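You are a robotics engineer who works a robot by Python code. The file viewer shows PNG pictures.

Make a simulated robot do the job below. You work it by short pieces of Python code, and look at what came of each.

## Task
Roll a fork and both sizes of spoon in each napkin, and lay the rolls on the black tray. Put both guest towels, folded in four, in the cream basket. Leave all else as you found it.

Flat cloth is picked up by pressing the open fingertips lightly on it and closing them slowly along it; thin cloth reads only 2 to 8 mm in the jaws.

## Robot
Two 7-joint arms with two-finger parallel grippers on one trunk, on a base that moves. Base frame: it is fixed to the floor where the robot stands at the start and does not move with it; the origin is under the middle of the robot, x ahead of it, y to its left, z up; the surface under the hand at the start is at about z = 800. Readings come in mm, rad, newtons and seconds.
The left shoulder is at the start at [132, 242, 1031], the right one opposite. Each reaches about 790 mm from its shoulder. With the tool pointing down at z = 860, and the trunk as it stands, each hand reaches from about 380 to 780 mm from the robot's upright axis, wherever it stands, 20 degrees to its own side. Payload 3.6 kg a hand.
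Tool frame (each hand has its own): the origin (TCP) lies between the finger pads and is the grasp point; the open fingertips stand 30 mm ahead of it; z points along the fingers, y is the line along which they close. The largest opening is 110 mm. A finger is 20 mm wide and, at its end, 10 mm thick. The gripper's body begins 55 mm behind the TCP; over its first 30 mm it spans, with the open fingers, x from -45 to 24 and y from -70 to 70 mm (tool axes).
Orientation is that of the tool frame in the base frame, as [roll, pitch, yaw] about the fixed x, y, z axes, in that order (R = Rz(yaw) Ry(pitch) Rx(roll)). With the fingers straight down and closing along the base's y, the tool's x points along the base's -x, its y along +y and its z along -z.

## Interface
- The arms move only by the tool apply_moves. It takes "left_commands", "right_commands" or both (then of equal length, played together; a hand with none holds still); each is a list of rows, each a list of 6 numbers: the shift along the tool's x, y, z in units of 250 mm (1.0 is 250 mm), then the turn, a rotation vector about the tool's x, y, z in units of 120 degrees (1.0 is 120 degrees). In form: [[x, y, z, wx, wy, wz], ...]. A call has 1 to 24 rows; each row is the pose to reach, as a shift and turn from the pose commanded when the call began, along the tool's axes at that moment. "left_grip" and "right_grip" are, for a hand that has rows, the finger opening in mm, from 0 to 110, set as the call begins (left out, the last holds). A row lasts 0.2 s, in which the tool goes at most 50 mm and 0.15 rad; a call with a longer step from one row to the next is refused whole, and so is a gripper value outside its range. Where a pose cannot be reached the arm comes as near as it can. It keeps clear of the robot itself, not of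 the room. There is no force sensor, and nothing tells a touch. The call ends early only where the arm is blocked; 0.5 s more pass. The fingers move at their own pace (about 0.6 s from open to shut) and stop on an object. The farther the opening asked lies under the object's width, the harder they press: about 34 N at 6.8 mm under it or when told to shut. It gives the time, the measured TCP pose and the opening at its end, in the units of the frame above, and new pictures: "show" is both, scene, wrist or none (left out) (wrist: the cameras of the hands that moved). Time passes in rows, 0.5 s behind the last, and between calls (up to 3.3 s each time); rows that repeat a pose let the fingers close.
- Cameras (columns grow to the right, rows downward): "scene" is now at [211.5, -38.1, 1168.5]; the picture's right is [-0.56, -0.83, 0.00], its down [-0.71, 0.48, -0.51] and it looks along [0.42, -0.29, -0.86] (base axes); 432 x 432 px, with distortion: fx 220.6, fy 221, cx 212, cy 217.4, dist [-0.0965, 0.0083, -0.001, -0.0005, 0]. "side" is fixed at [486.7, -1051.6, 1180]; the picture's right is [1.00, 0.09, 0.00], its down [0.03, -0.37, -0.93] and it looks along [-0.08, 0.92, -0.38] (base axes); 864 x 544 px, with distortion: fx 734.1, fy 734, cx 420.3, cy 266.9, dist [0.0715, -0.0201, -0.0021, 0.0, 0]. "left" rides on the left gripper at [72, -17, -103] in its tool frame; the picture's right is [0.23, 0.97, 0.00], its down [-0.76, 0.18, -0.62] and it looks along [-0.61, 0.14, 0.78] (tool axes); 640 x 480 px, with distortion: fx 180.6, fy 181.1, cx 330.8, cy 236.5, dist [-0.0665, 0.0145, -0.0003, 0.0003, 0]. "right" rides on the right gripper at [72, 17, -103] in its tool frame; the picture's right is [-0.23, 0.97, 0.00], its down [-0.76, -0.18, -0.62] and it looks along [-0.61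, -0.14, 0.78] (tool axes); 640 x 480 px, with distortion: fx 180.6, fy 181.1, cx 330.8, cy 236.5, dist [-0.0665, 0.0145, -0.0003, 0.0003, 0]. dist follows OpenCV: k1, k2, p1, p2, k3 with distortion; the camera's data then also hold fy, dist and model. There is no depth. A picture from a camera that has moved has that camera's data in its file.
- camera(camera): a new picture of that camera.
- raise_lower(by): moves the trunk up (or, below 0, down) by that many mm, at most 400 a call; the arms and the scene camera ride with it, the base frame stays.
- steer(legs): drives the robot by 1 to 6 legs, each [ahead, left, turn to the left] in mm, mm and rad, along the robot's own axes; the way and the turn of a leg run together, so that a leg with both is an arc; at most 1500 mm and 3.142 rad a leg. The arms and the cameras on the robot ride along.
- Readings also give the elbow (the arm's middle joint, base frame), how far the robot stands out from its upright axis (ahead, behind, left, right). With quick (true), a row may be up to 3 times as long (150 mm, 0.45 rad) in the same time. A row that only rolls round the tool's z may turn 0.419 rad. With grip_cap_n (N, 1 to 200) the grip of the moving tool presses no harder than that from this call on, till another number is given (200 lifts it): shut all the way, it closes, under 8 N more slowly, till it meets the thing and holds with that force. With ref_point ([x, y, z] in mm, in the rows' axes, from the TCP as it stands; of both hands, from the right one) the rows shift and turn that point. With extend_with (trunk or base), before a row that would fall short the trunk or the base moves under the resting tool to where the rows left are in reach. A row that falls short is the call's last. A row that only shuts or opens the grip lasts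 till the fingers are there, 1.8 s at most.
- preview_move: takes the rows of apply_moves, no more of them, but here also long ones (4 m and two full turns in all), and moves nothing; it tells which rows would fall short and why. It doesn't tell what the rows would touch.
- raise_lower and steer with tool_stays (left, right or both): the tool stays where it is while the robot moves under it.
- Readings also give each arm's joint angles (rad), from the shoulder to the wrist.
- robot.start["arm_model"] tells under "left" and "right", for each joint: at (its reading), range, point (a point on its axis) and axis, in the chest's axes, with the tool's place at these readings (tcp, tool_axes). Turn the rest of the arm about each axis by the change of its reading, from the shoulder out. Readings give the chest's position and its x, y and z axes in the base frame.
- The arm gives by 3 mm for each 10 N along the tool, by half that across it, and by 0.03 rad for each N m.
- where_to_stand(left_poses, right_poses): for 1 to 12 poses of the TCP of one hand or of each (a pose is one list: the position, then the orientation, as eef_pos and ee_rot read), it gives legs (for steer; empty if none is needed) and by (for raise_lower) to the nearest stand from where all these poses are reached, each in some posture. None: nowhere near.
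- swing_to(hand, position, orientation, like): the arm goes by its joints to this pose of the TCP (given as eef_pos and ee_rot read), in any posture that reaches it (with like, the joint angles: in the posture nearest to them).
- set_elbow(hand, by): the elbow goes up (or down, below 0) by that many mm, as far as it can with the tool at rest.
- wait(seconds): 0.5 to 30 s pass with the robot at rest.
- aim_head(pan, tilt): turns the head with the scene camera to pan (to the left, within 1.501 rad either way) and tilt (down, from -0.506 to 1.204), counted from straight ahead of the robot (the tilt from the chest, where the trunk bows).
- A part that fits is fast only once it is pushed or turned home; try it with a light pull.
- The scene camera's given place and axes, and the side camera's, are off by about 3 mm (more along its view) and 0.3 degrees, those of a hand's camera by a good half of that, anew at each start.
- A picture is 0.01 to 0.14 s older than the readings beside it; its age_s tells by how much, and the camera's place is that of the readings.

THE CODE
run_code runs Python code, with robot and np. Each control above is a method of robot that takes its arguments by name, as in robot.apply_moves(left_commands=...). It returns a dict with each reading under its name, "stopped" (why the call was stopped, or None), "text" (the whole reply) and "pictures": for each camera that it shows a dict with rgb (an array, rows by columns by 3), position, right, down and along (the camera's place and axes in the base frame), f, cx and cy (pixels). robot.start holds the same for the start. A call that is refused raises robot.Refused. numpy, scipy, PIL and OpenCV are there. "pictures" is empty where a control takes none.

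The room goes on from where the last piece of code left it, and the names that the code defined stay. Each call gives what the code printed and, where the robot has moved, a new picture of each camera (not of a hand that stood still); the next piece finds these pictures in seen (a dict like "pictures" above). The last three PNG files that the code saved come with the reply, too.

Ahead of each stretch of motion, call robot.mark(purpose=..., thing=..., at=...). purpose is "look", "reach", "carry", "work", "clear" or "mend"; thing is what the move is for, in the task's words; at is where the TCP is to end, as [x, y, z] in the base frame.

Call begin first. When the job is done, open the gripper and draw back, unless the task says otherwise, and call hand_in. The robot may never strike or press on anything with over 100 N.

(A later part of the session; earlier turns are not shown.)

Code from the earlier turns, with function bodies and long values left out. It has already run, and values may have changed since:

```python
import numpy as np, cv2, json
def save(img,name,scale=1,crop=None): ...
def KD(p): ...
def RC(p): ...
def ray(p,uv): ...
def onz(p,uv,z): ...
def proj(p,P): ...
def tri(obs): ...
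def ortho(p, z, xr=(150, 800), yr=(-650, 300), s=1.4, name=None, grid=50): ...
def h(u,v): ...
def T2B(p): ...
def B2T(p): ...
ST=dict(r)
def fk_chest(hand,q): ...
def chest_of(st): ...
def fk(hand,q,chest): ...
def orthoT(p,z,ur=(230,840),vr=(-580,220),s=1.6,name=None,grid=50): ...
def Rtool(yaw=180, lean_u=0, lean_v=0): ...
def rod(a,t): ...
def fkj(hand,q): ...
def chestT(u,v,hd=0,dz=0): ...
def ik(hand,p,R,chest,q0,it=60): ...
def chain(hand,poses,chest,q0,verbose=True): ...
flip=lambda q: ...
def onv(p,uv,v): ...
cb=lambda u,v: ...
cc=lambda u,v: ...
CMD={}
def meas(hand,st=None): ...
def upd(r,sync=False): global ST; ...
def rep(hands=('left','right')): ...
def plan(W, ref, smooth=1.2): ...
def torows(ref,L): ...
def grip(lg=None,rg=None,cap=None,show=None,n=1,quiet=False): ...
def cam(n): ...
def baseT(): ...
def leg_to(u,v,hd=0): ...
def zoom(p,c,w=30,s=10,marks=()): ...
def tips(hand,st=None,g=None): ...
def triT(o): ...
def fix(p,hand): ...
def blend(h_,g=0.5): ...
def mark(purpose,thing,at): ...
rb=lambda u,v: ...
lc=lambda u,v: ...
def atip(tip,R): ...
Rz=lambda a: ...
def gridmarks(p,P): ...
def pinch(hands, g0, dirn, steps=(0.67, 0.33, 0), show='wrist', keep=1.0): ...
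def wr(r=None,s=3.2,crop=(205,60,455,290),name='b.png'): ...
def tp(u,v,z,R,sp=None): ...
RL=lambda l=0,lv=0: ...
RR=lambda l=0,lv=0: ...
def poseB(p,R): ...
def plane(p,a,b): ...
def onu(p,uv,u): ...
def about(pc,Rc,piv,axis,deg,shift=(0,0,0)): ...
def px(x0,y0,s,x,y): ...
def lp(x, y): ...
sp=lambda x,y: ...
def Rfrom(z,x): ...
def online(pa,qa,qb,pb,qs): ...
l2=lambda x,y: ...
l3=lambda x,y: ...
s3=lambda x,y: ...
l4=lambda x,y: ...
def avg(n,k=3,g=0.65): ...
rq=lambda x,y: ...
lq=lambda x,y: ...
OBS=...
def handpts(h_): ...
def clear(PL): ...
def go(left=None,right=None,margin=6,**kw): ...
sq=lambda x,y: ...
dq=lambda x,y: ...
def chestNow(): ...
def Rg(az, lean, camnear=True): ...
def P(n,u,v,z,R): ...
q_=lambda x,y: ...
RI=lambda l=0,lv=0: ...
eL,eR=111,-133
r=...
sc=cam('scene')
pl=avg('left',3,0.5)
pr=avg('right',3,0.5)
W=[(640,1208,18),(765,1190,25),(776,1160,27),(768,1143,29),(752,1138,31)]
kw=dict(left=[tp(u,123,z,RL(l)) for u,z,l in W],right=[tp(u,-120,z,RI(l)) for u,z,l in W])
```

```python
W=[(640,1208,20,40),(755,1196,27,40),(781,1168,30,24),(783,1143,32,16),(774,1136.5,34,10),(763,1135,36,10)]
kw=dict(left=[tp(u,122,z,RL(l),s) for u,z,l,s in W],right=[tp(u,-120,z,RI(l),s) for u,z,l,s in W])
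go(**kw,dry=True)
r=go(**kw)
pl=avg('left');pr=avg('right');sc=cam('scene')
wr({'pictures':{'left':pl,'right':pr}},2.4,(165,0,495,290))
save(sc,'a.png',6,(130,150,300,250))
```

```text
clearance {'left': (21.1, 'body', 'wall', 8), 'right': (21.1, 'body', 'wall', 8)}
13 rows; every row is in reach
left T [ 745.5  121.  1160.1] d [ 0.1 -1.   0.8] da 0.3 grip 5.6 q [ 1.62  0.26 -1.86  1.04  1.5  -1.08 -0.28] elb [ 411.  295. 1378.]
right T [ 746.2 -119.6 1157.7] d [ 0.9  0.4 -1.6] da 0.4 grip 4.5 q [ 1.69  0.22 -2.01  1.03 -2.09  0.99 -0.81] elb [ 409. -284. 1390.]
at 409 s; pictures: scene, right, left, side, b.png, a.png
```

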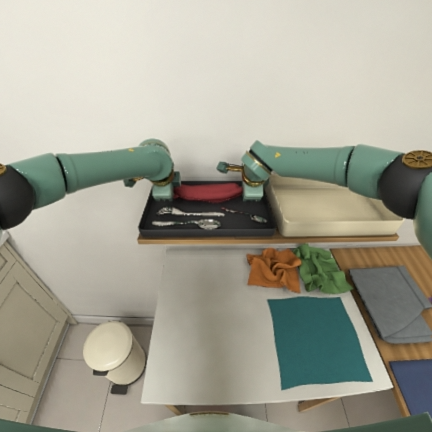

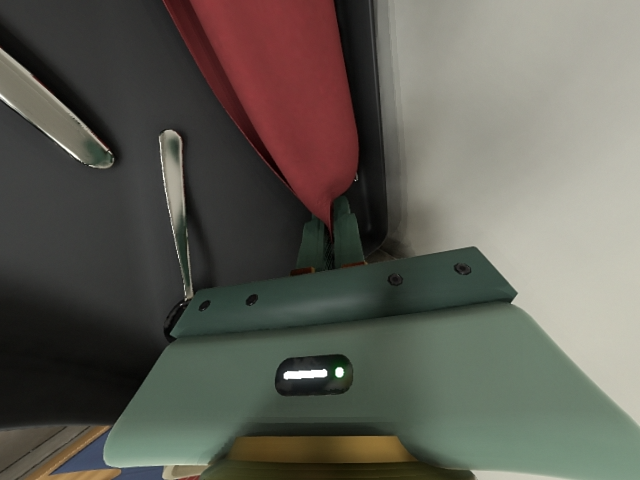

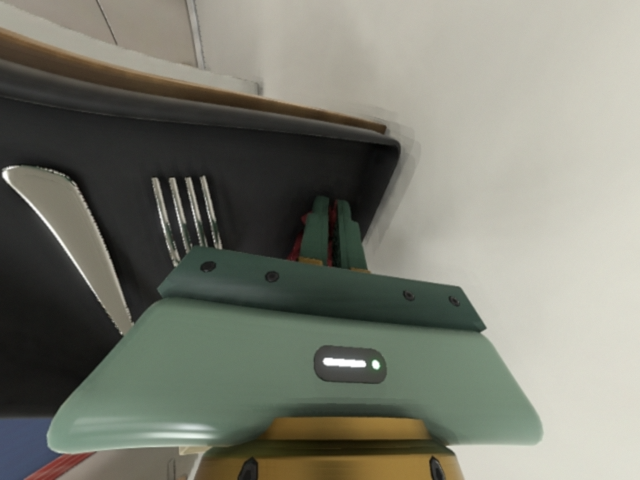

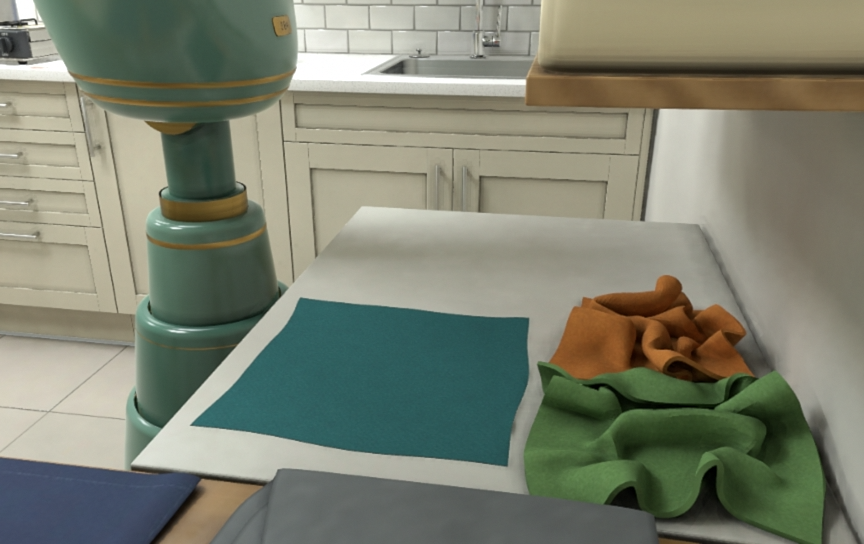

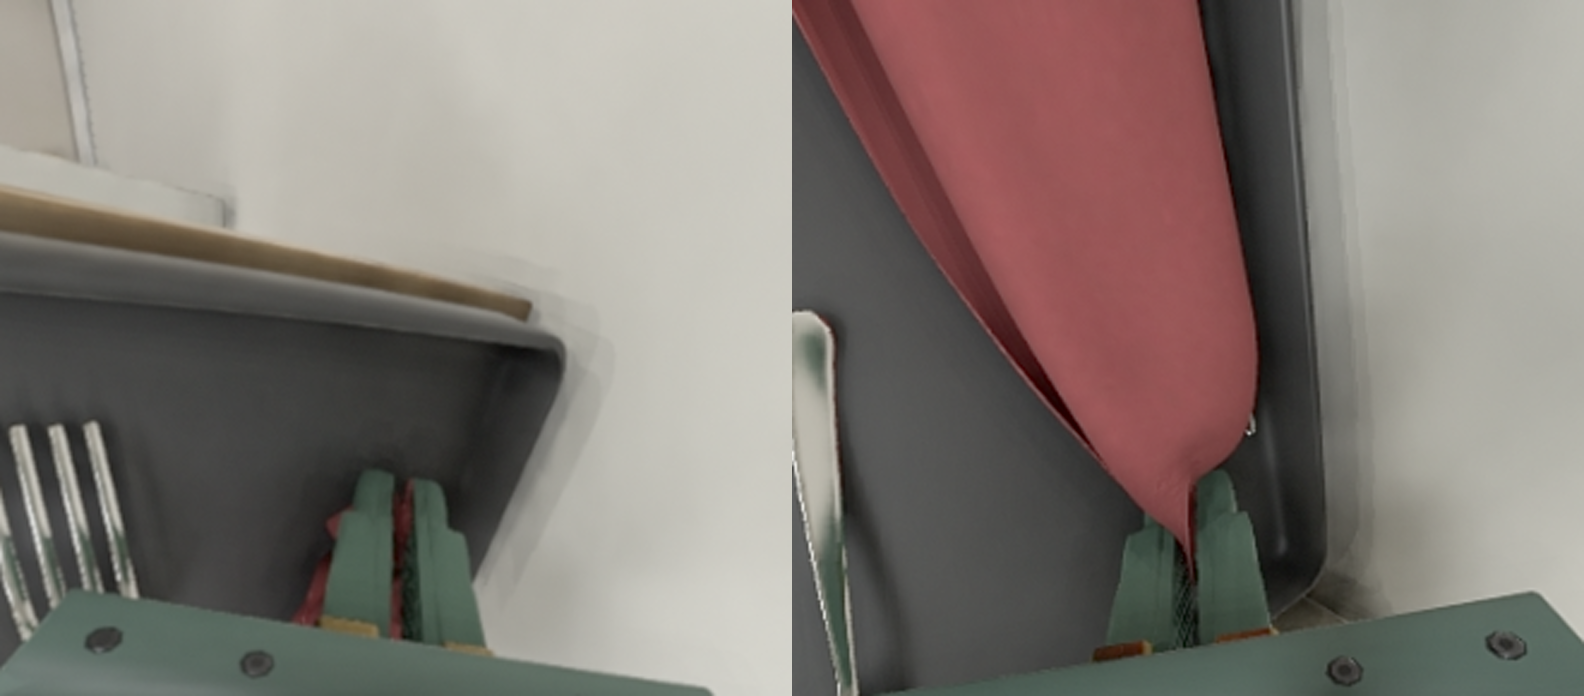

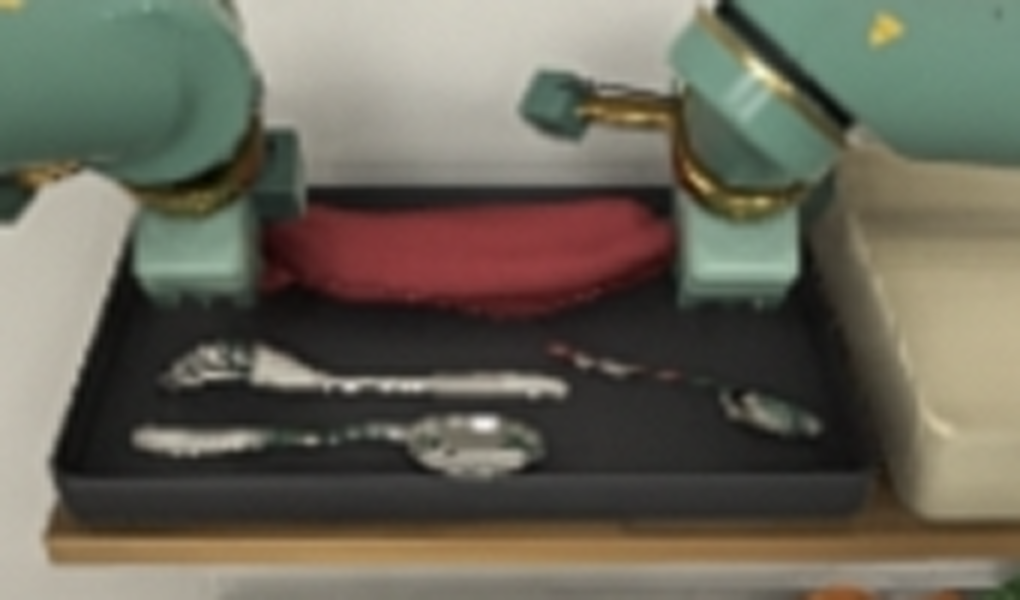

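```python
mark('clear','red roll',(745,-146,1172))
r=go(left=[tp(763,122,1142,RL(35),8)],right=[tp(763,-120,1143.5,RI(35),8)],lg=28,rg=28,contact=True,smooth=0.1,hold=2)
r=go(left=[tp(763,147,1145,RL(35),14)],right=[tp(763,-146,1146,RI(35),14)],contact=True)
pl=avg('left');pr=avg('right');sc=cam('scene')
wr({'pictures':{'left':pl,'right':pr}},2.4,(165,0,495,290))
save(sc,'a.png',6,(130,150,300,250))
```

```text
left T [ 747.3  121.2 1168. ] d [ 1.5 -0.8  1.4] da 0.2 grip 27.5 q [ 1.63  0.26 -1.85  1.03  1.54 -1.11 -0.31] elb [ 408.  294. 1381.]
right T [ 745.9 -119.7 1168.6] d [0.1 0.3 0.5] da 0.2 grip 28.6 q [ 1.7   0.22 -2.01  1.01 -2.05  1.02 -0.86] elb [ 410. -282. 1399.]
left T [ 747.   145.4 1168.3] d [ 1.2 -1.6 -1.3] da 0.3 grip 27.5 q [ 1.63  0.32 -1.84  1.07  1.53 -1.1  -0.34] elb [ 409.  313. 1381.]
right T [ 747.8 -145.2 1170. ] d [ 2.   0.8 -0.6] da 0.2 grip 28.6 q [ 1.71  0.28 -2.01  1.05 -2.05  1.   -0.88] elb [ 408. -306. 1400.]
at 412 s; pictures: scene, right, left, side, b.png, a.png
```

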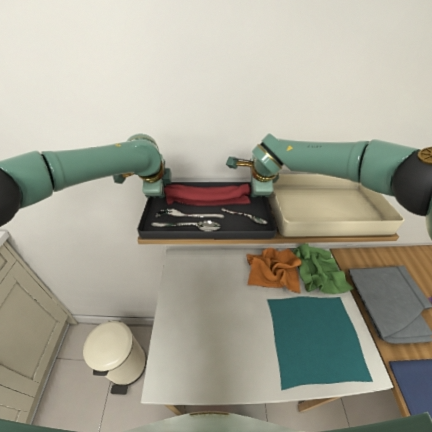

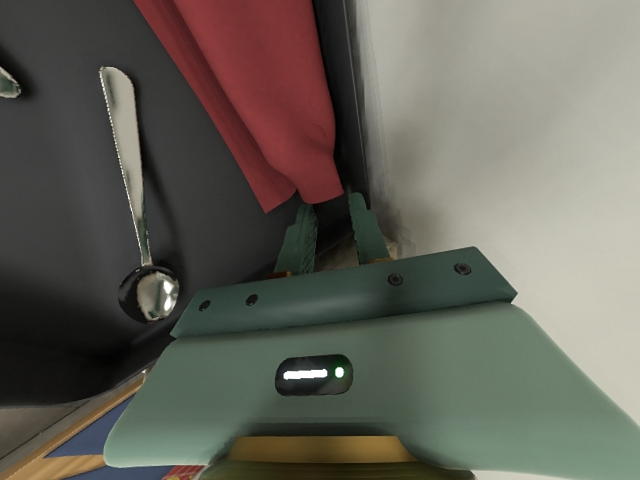

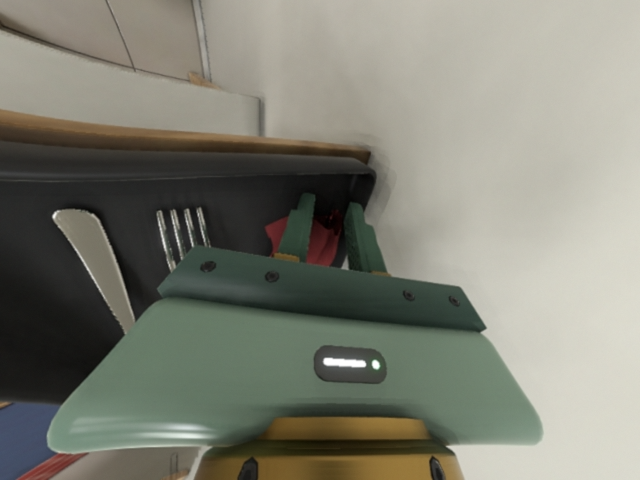

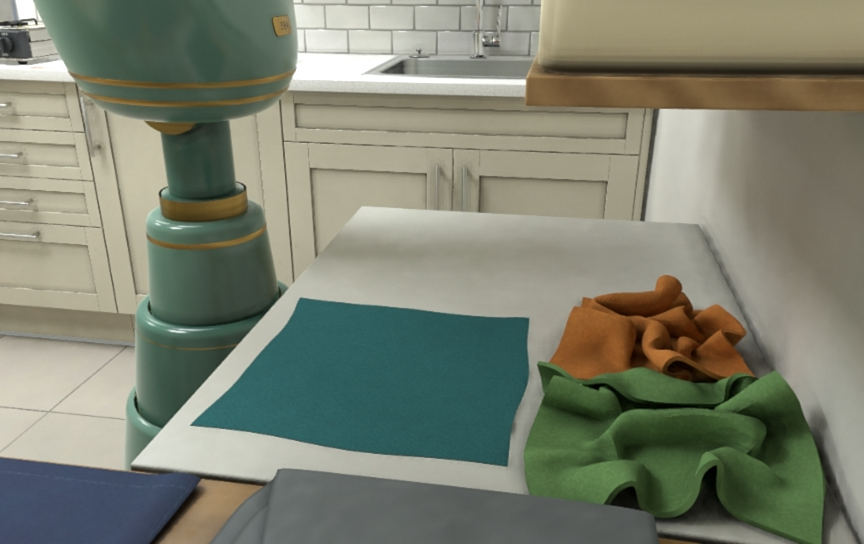

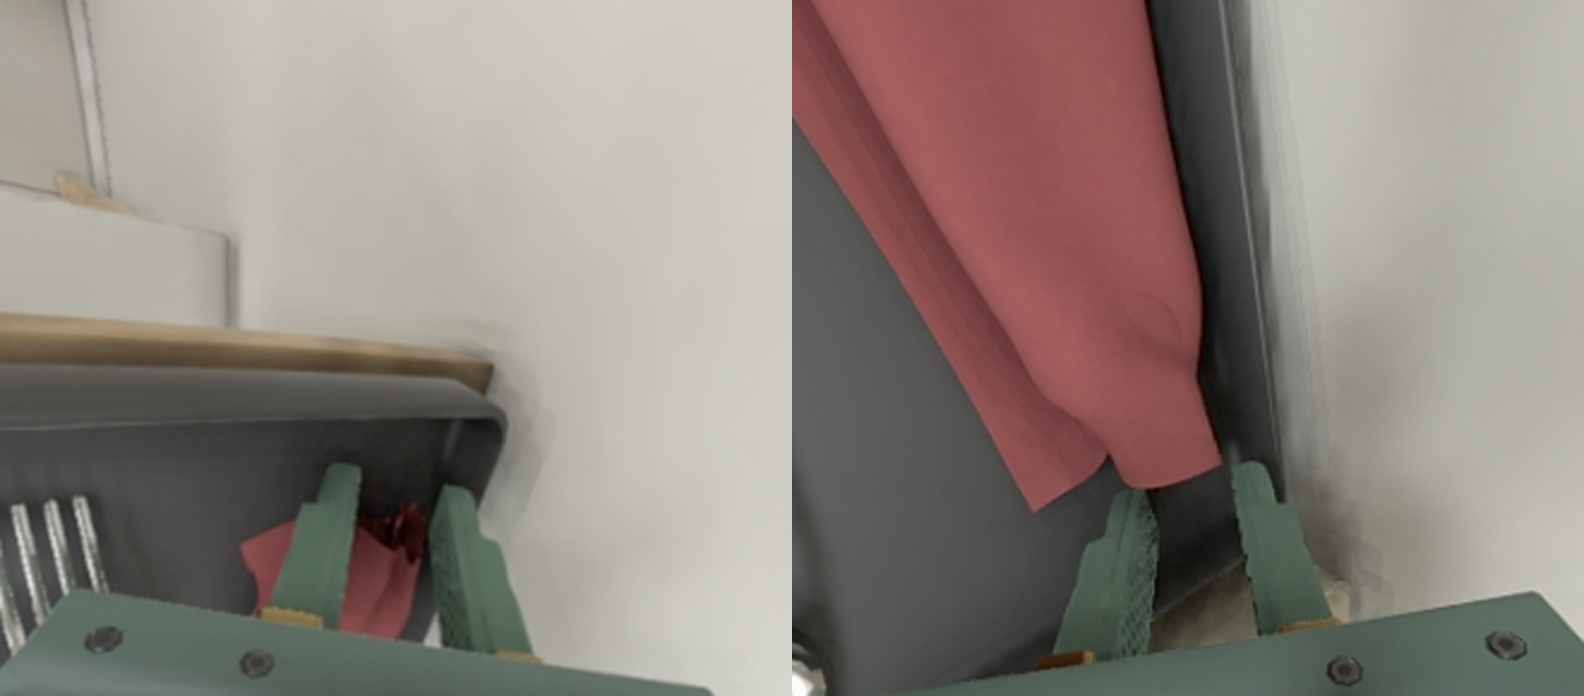

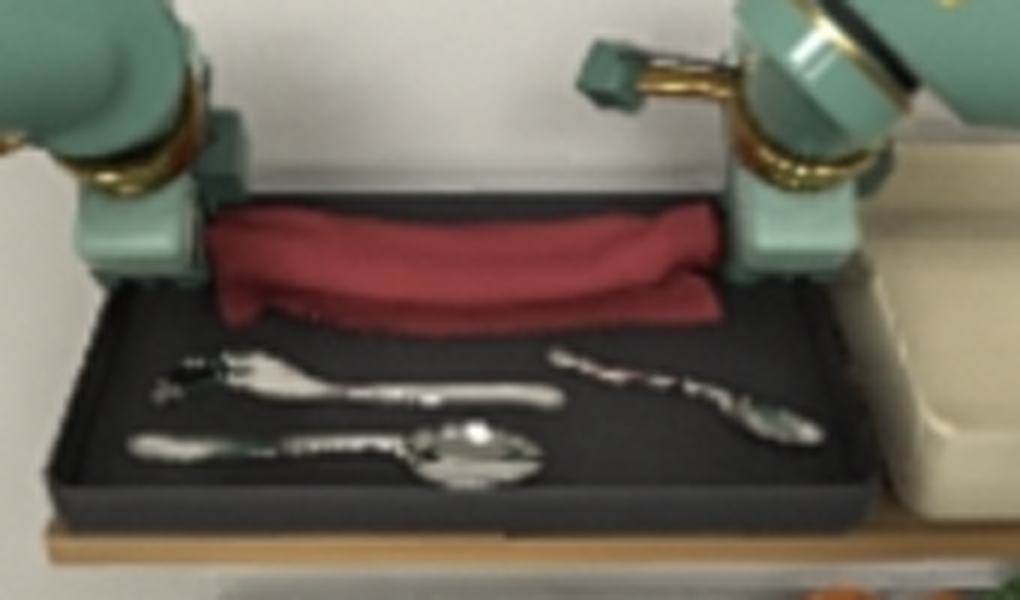

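```python
sc=avg('scene',4,0.55)
orthoT(sc,1128,(550,830),(-200,220),2.6,'o1.png',20)
pl=avg('left',3,0.5);pr=avg('right',3,0.5)
orthoT(pl,1127,(560,840),(-60,220),3,'o2.png',20);orthoT(pr,1127,(560,840),(-220,60),3,'o3.png',20);
ch=chestNow();qr=np.array(ST['right_joint angles']);ql=np.array(ST['left_joint angles'])
chain('right',[P('up',730,-120,1200,RI(25,5)),P('L1',612,50,1135,RI(0,28)),P('up',600,30,1190,RI(0,28)),P('out',420,-200,1150,RI(0,28)),P('teal',398,-352,813,RI(0,28)),P('S1',650,-105,1132,Rz(-25)@RI(0,10))],ch,qr)
chain('left',[P('up',730,160,1200,RL(25,-5)),P('F1',660,52,1131,RL(0,-25)),P('up',600,100,1200,RL(0,-25))],ch,ql);
```

```text
r up             err    0   0 q [ 1.8  0.3 -1.9  1.1 -1.8  1.2 -1.1] elb [ 402. -303. 1434.] wr [ 637. -137. 1399.]
r L1             err    0   0 q [ 1.6  0.1 -1.7  1.1 -1.5  1.2 -1.1] elb [ 412. -260. 1367.] wr [ 612.  -53. 1329.]
r up             err    0   0 q [ 1.7  0.2 -1.7  1.2 -1.5  1.3 -1.1] elb [ 409. -290. 1401.] wr [ 600.  -73. 1384.]
r out            err    0   0 q [ 1.7  1.2 -1.8  2.2 -1.6  1.2 -1. ] elb [ 237. -523. 1387.] wr [ 420. -303. 1344.]
r teal           err    0   0 q [ 0.9  1.  -1.9  1.2 -1.   0.7 -2.1] elb [ 238. -490. 1246.] wr [ 398. -455. 1007.]
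r S1             err    0   0 q [ 1.8  0.3 -2.1  1.1 -1.4  1.3 -0.8] elb [ 404. -297. 1428.] wr [ 634. -140. 1349.]
l up             err    0   0 q [ 1.7  0.4 -1.8  1.1  1.9 -1.3 -0.4] elb [ 397.  339. 1412.] wr [ 637.  178. 1399.]
l F1             err    0   0 q [ 1.5  0.2 -1.6  0.9  2.3 -1.5 -0.6] elb [ 410.  289. 1355.] wr [ 660.  145. 1330.]
l up             err    0   0 q [ 1.7  0.6 -1.6  1.4  2.4 -1.5 -0.4] elb [ 381.  382. 1398.] wr [ 600.  193. 1399.]
at 414 s; pictures: o1.png, o2.png, o3.png
```

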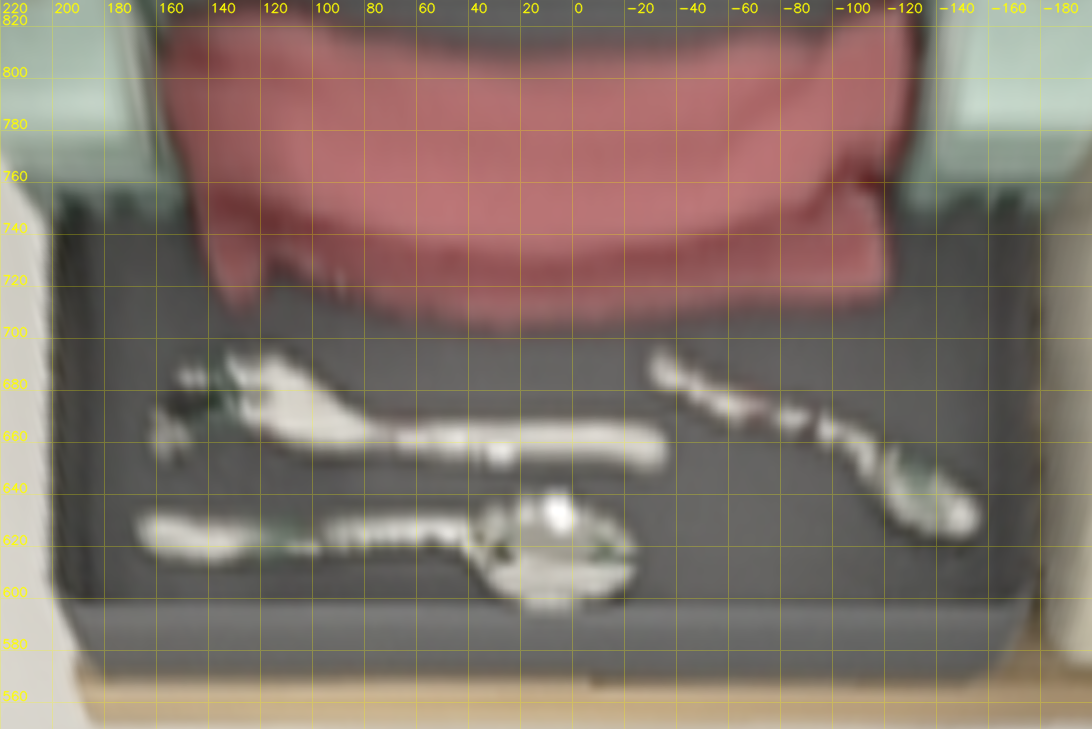

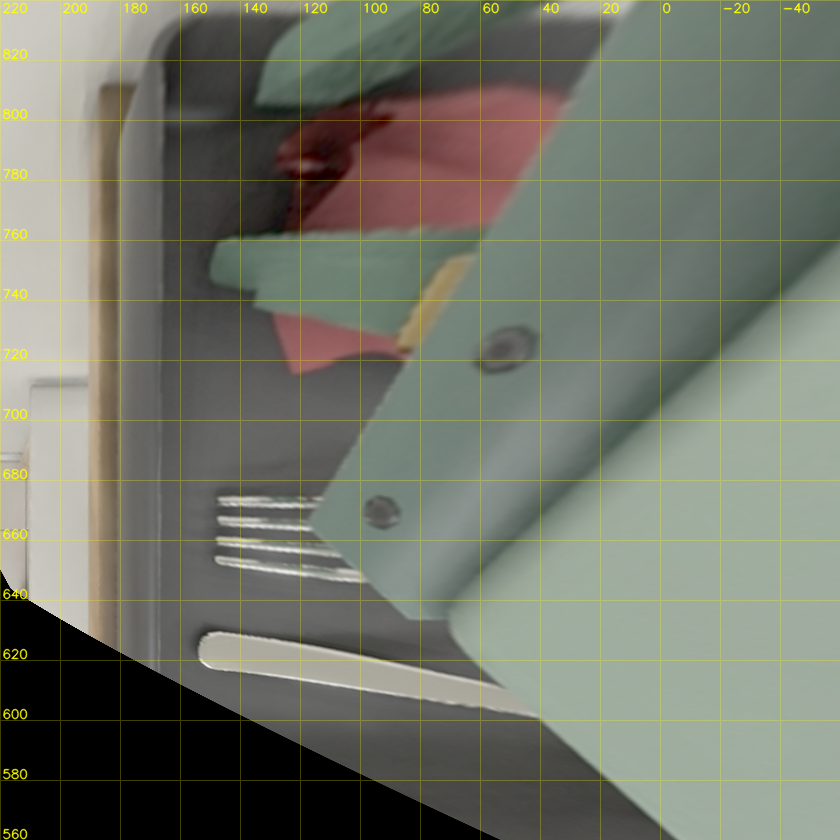

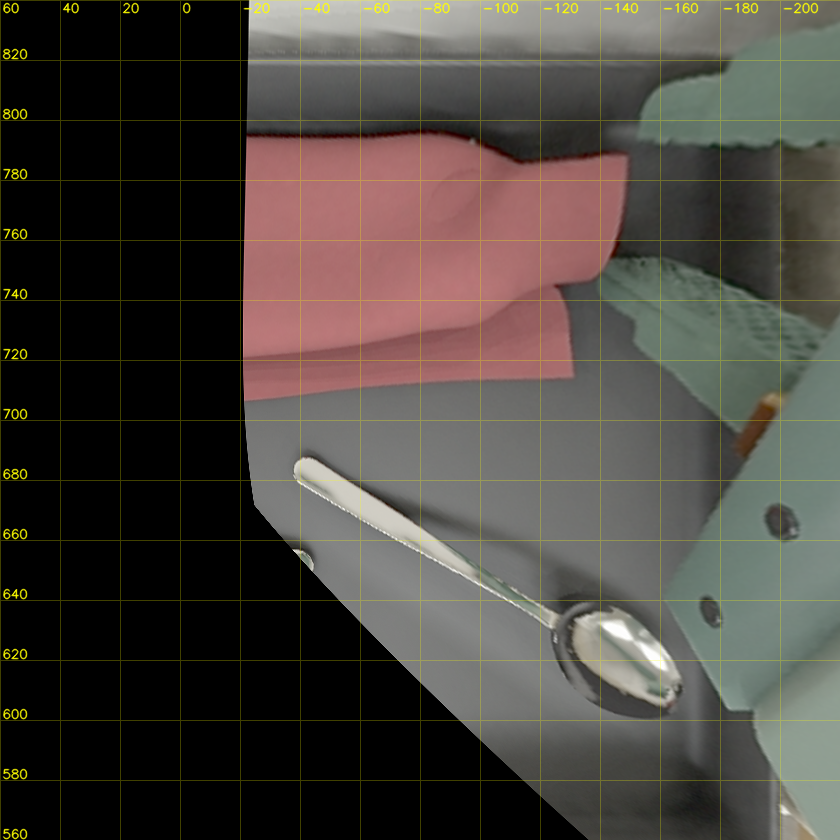

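```python
for k in list(OBS):
    if k.startswith('tray'):
        lo,hi=OBS[k];OBS[k]=((lo[0]-7,lo[1],lo[2]),(hi[0]-7,hi[1],hi[2]))
R1=Rz(-6.4)@RI(0,28);g1=np.array([612.8,55,1135.5])
mark('reach','large spoon on the tray',atip(g1,R1))
kw=dict(right=[tp(748,-147,1178,RI(33,0),26),tp(700,-100,1205,RI(20,10)),tp(630,20,1190,Rz(-4)@RI(4,25)),tp(*(g1+[0,-3,22]),R1,30)],
        left=[tp(748,148,1178,RL(33,0),26),tp(715,165,1208,RL(22,-8)),tp(675,175,1212,RL(6,-21)),tp(662,172,1210,RL(0,-25))],lg=24,rg=24)
go(**kw,dry=True)
r=go(**kw)
pl=avg('left',3,0.5);pr=avg('right',3,0.5)
orthoT(pr,1140,(570,700),(-40,170),5,'o1.png',10);orthoT(pl,1130,(570,720),(-60,170),4.5,'o2.png',10);
```

```text
clearance {'left': (33.3, 'body', 'tray left', 0), 'right': (18.1, 'body', 'basket left', 0)}
10 rows; every row is in reach
left T [ 662.2  185.5 1238.5] d [0.2 0.9 1.3] da 0.3 grip 23.8 q [ 1.67  0.5  -1.6   0.95  2.52 -1.71 -0.62] elb [ 391.  368. 1397.]
right T [ 609.8   37.6 1186.1] d [-1.4 -0.4  2.1] da 0.2 grip 24.2 q [ 1.63  0.18 -1.71  1.16 -1.57  1.21 -0.9 ] elb [ 413. -271. 1386.]
at 417 s; pictures: scene, right, left, side, o1.png, o2.png
```

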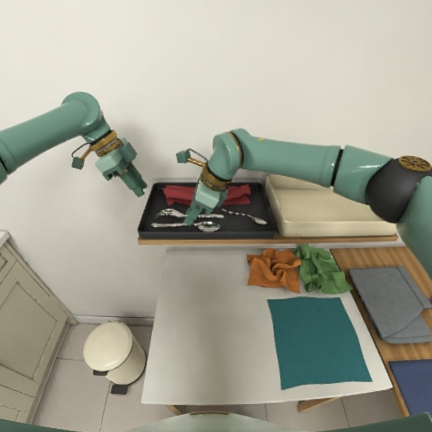

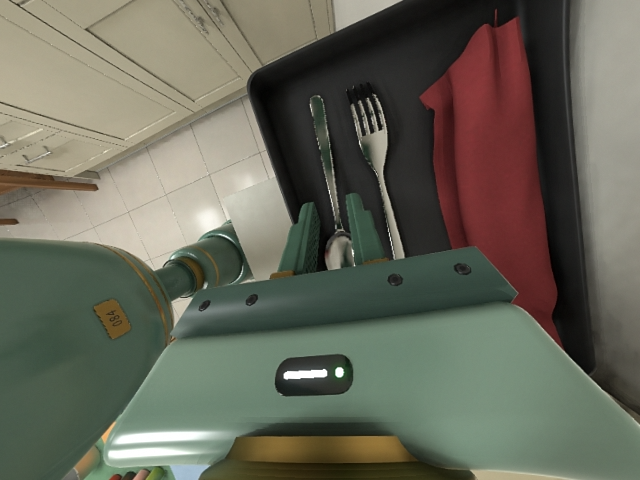

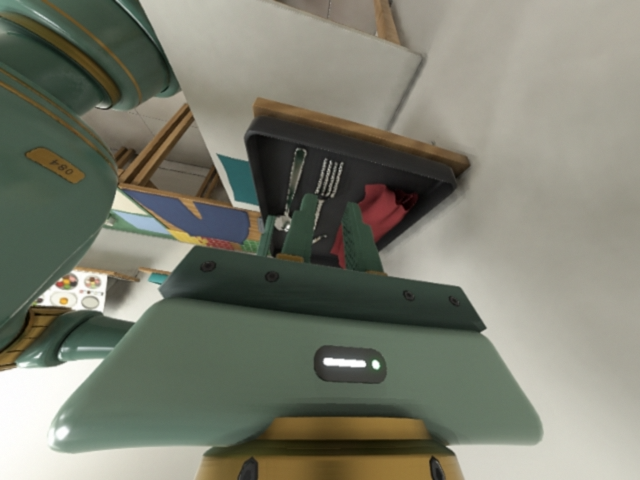

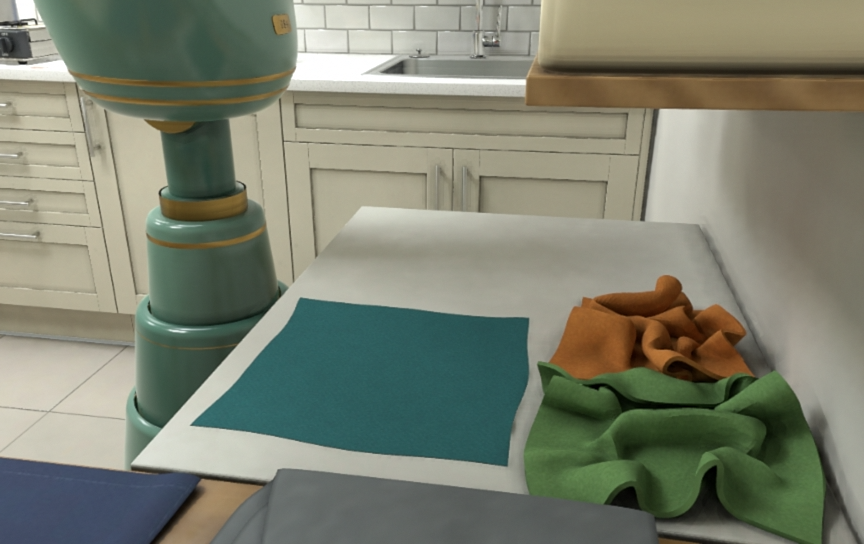

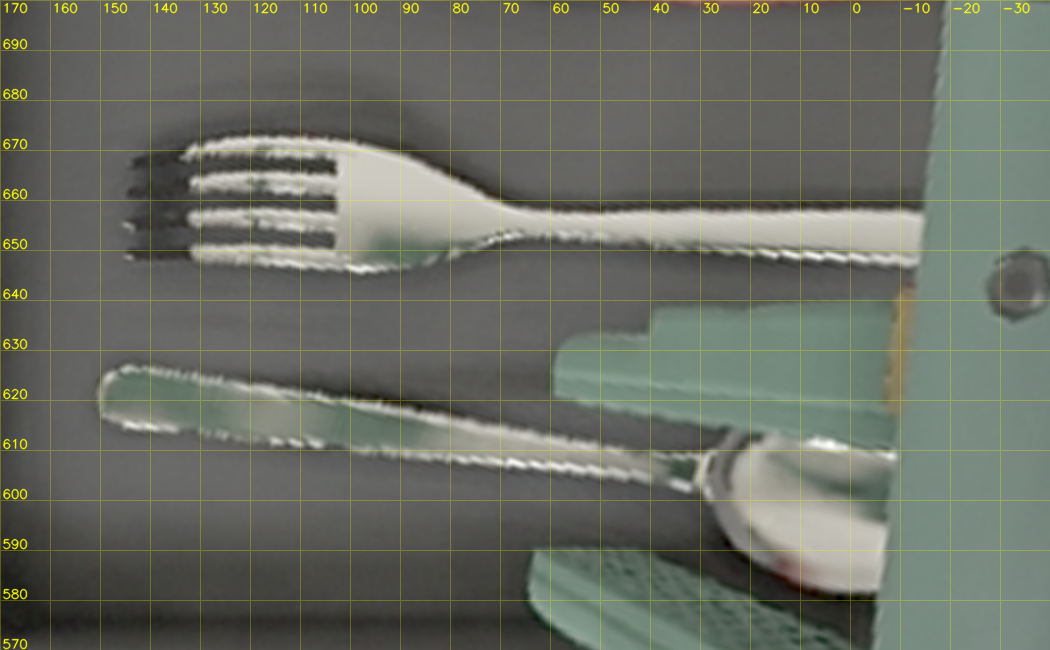

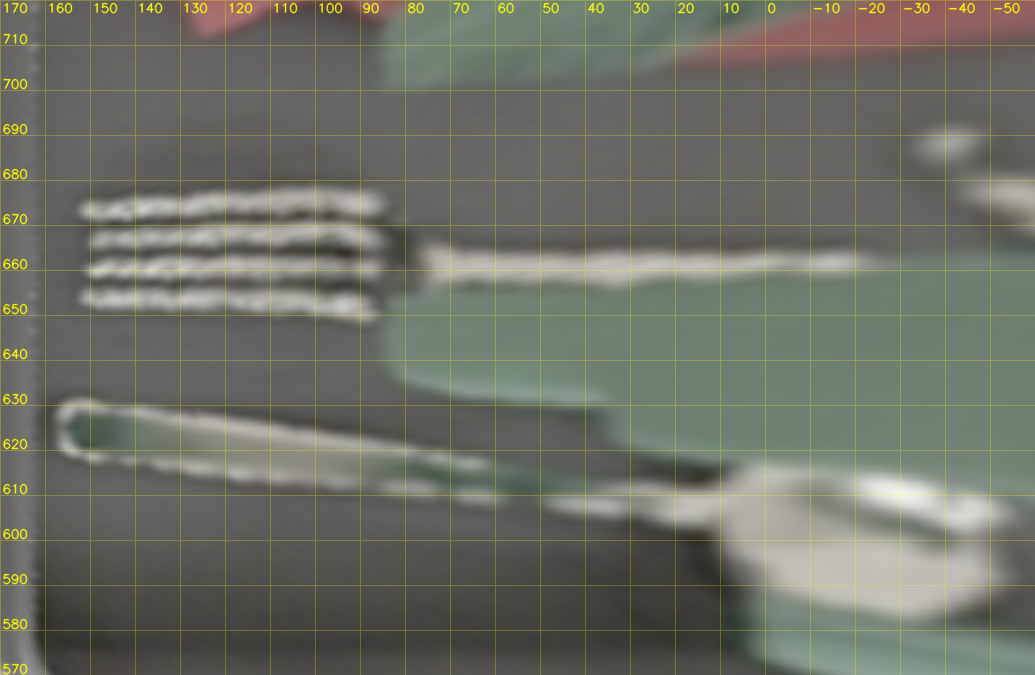

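```python
R1=Rz(-6.8)@RI(0,28)
r=go(right=[tp(609.5,52.5,1135,R1,14)])
print(tips('right')[:,2].min())
r=grip(rg=0,cap=15)
pr=avg('right',3,0.5);orthoT(pr,1140,(570,700),(-40,170),5,'o1.png',10);
```

```text
right T [ 607.6   37.3 1159.9] d [-0.2 -1.2 -1.6] da 0.4 grip 24.2 q [ 1.58  0.18 -1.72  1.16 -1.58  1.17 -0.9 ] elb [ 412. -269. 1367.]
1128.6839959648955
right T [ 607.8   36.8 1160. ] d [-0.1 -1.7 -1.5] da 0.4 grip 5.8 q [ 1.58  0.18 -1.72  1.16 -1.58  1.17 -0.9 ] elb [ 409. -272. 1373.]
at 420 s; pictures: scene, right, side, o1.png
```

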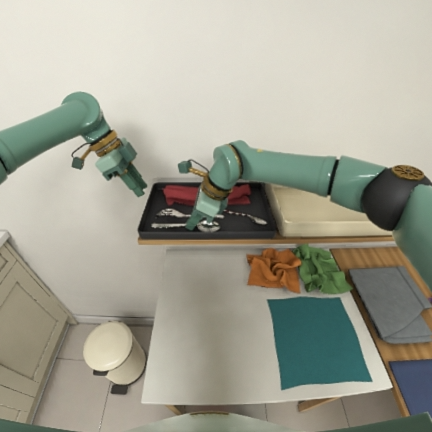

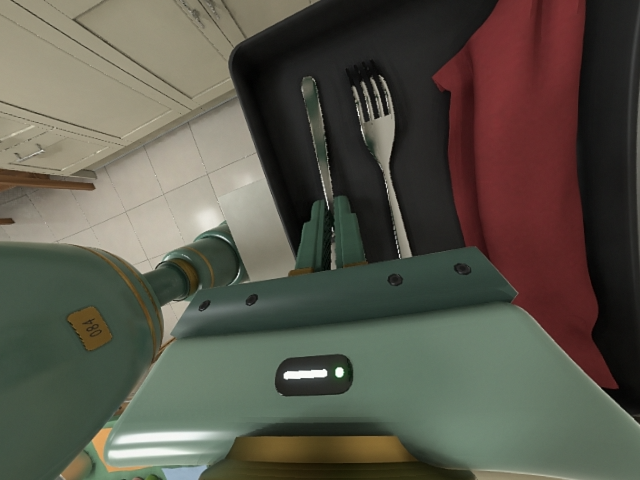

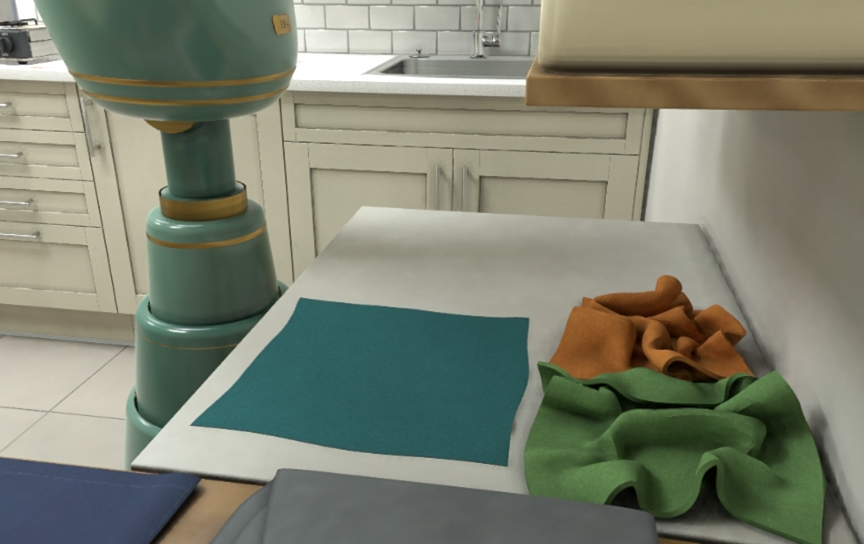

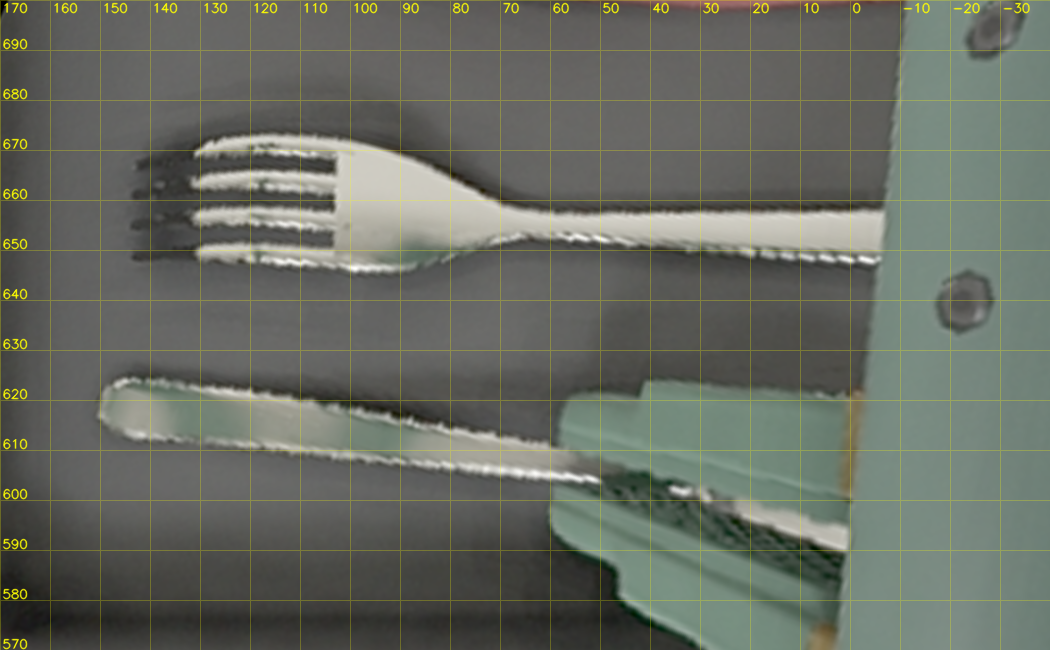

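```python
R1p=Rz(3)@RI(0,28);pl1=np.array([404,-354,811.5])
RF1=Rz(-2.5)@RL(0,-13);gF1=np.array([657.5,54,1128.5])
mark('carry','large spoon onto the teal napkin',atip(pl1,R1p))
kw=dict(right=[tp(610,50,1165,R1,22),tp(585,25,1190,R1,36),tp(480,-90,1175,Rz(-3)@RI(0,28)),tp(425,-250,1060,RI(0,28)),tp(406,-345,890,R1p),tp(*(pl1+[0,0,20]),R1p,32)],
        left=[tp(662,172,1210,RL(0,-25)),tp(662,170,1210,RL(0,-25)),tp(661,150,1205,RL(0,-23)),tp(659,95,1185,RL(0,-18)),tp(657.5,58,1158,RF1),tp(*(gF1+[0,2,20]),RF1,30)])
go(**kw,dry=True)
r=go(**kw)
pl=avg('left',3,0.5);pr=avg('right',3,0.6);sd=cam('side')
orthoT(pr,801,(270,600),(-520,-180),2.6,'o1.png',20);orthoT(pl,1129,(600,720),(-60,170),4.5,'o2.png',10);
```

```text
clearance {'left': (76.2, 'body', 'tray front', 18), 'right': (46.9, 'box', 'tray front', 0)}
19 rows; every row is in reach
left T [ 655.8   62.2 1179.9] d [-2.  -0.5  2.2] da 0.1 grip 23.8 q [ 1.64  0.16 -1.72  0.83  2.37 -1.63 -0.48] elb [ 416.  262. 1385.]
right T [ 403.7 -366.3  857.7] d [-1.   1.7 -0.3] da 0.4 grip 5.8 q [ 0.95  1.03 -1.89  1.3  -1.1   0.74 -2.08] elb [ 240. -499. 1257.]
at 424 s; pictures: scene, right, left, side, o1.png, o2.png
```

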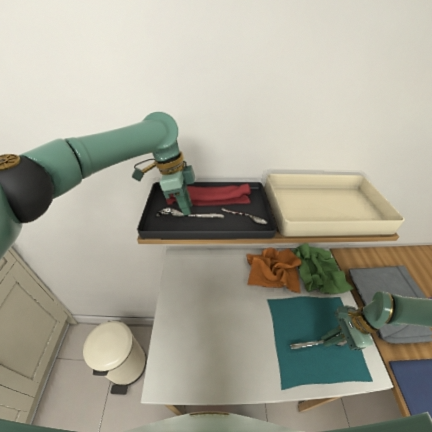

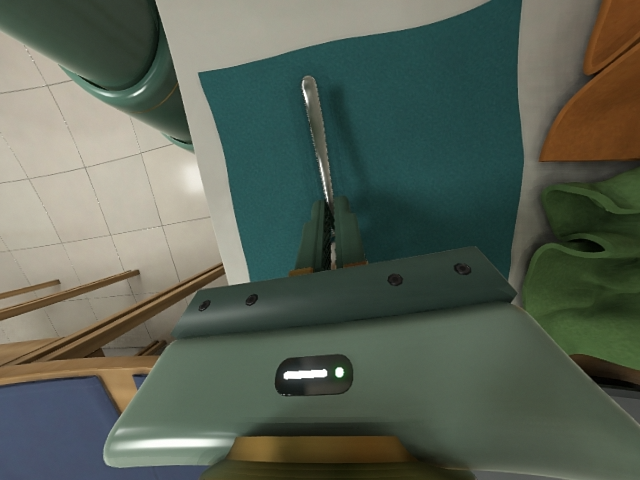

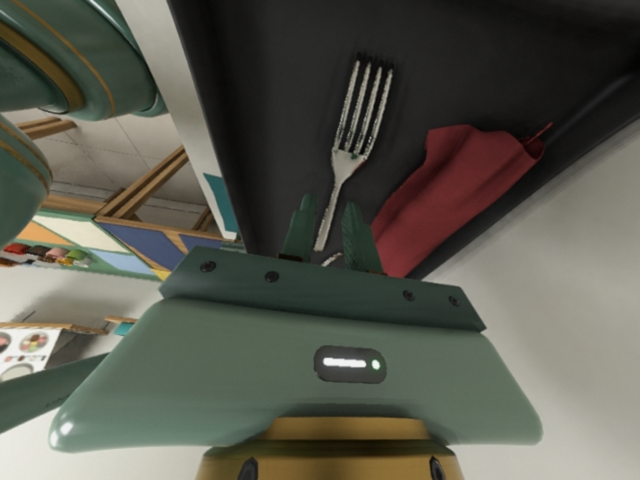

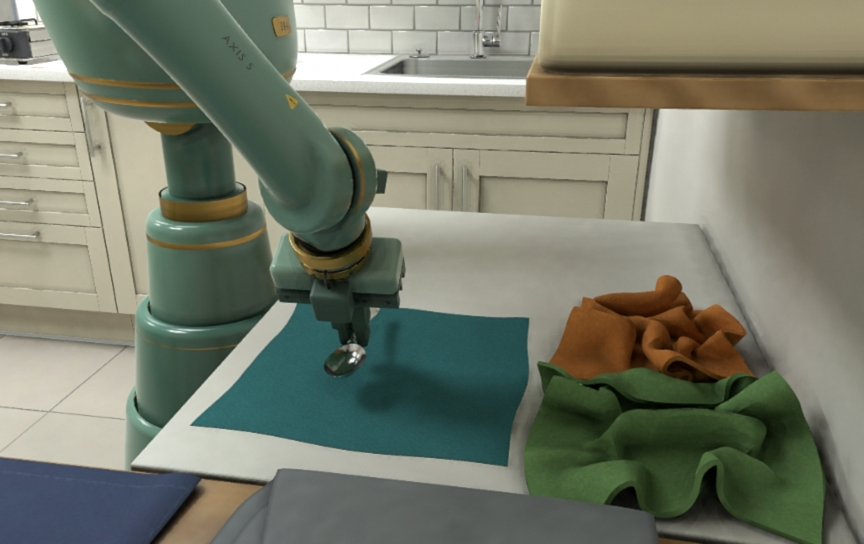

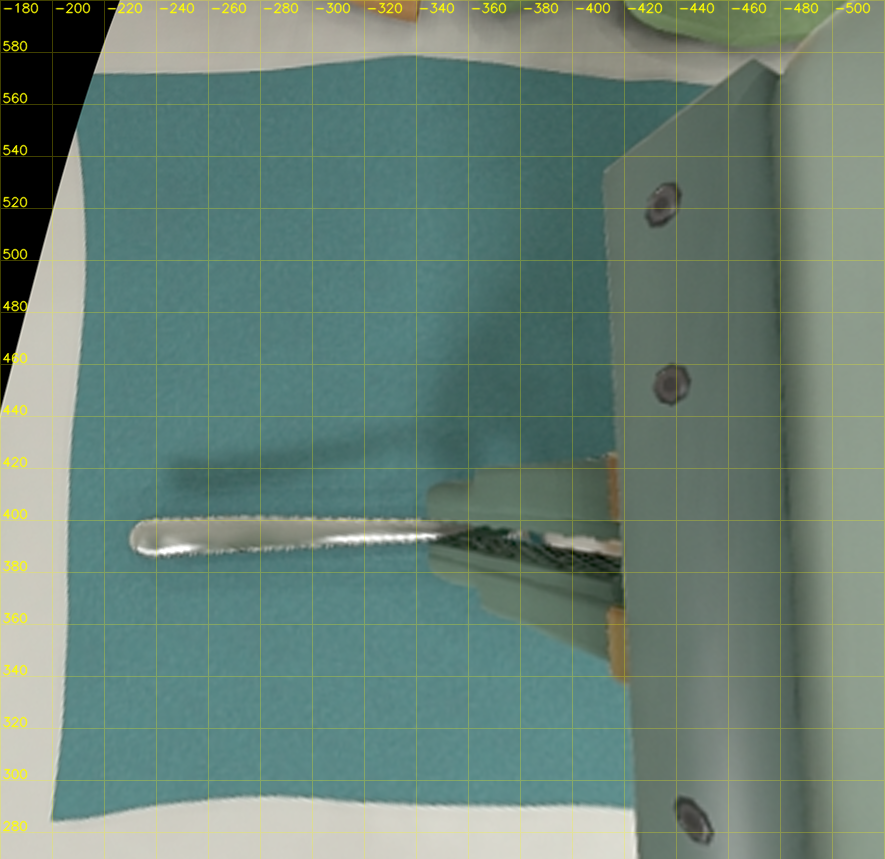

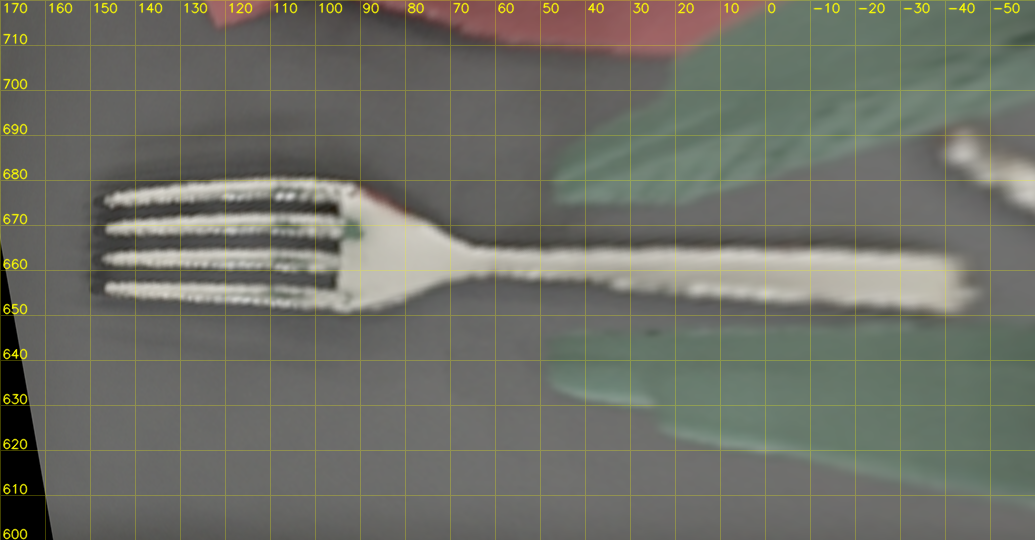

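```python
r=go(right=[tp(404.5,-356.5,812,R1p,14)],left=[tp(660,54,1128.2,RF1,14)])
print(tips('left')[:,2].min(),tips('right')[:,2].min())
zmin=tips('left')[:,2].min()
if zmin>1127.0:
    r=go(left=[(CMD['left'][0]-[0,0,zmin-1126.2],RF1,10)],contact=True);print(tips('left')[:,2].min())
r=grip(0,16,cap=15)
pl=avg('left',3,0.5);pr=avg('right',3,0.6)
wr({'pictures':{'left':pl,'right':pr}},2.4,(165,0,495,290))
```

```text
left T [ 660.1   60.9 1158.4] d [-0.1  0.1  1. ] da 0.1 grip 23.8 q [ 1.59  0.13 -1.71  0.77  2.34 -1.6  -0.53] elb [ 417.  251. 1372.]
right T [ 404.6 -371.8  839.9] d [-0.6 -1.2  1.4] da 0.3 grip 5.8 q [ 0.89  0.98 -1.85  1.2  -1.06  0.76 -2.17] elb [ 243. -487. 1244.]
1126.8881190936952 808.6951134033291
left T [ 660.2   60.5 1158.2] d [-0.1 -0.3  0.8] da 0.1 grip 5.7 q [ 1.59  0.12 -1.71  0.77  2.34 -1.61 -0.53] elb [ 414.  252. 1372.]
right T [ 404.4 -370.4  839.9] d [-0.9  0.2  1.4] da 0.3 grip 15.8 q [ 0.9   0.98 -1.85  1.2  -1.06  0.77 -2.17] elb [ 243. -484. 1243.]
at 426 s; pictures: scene, right, left, side, b.png
```

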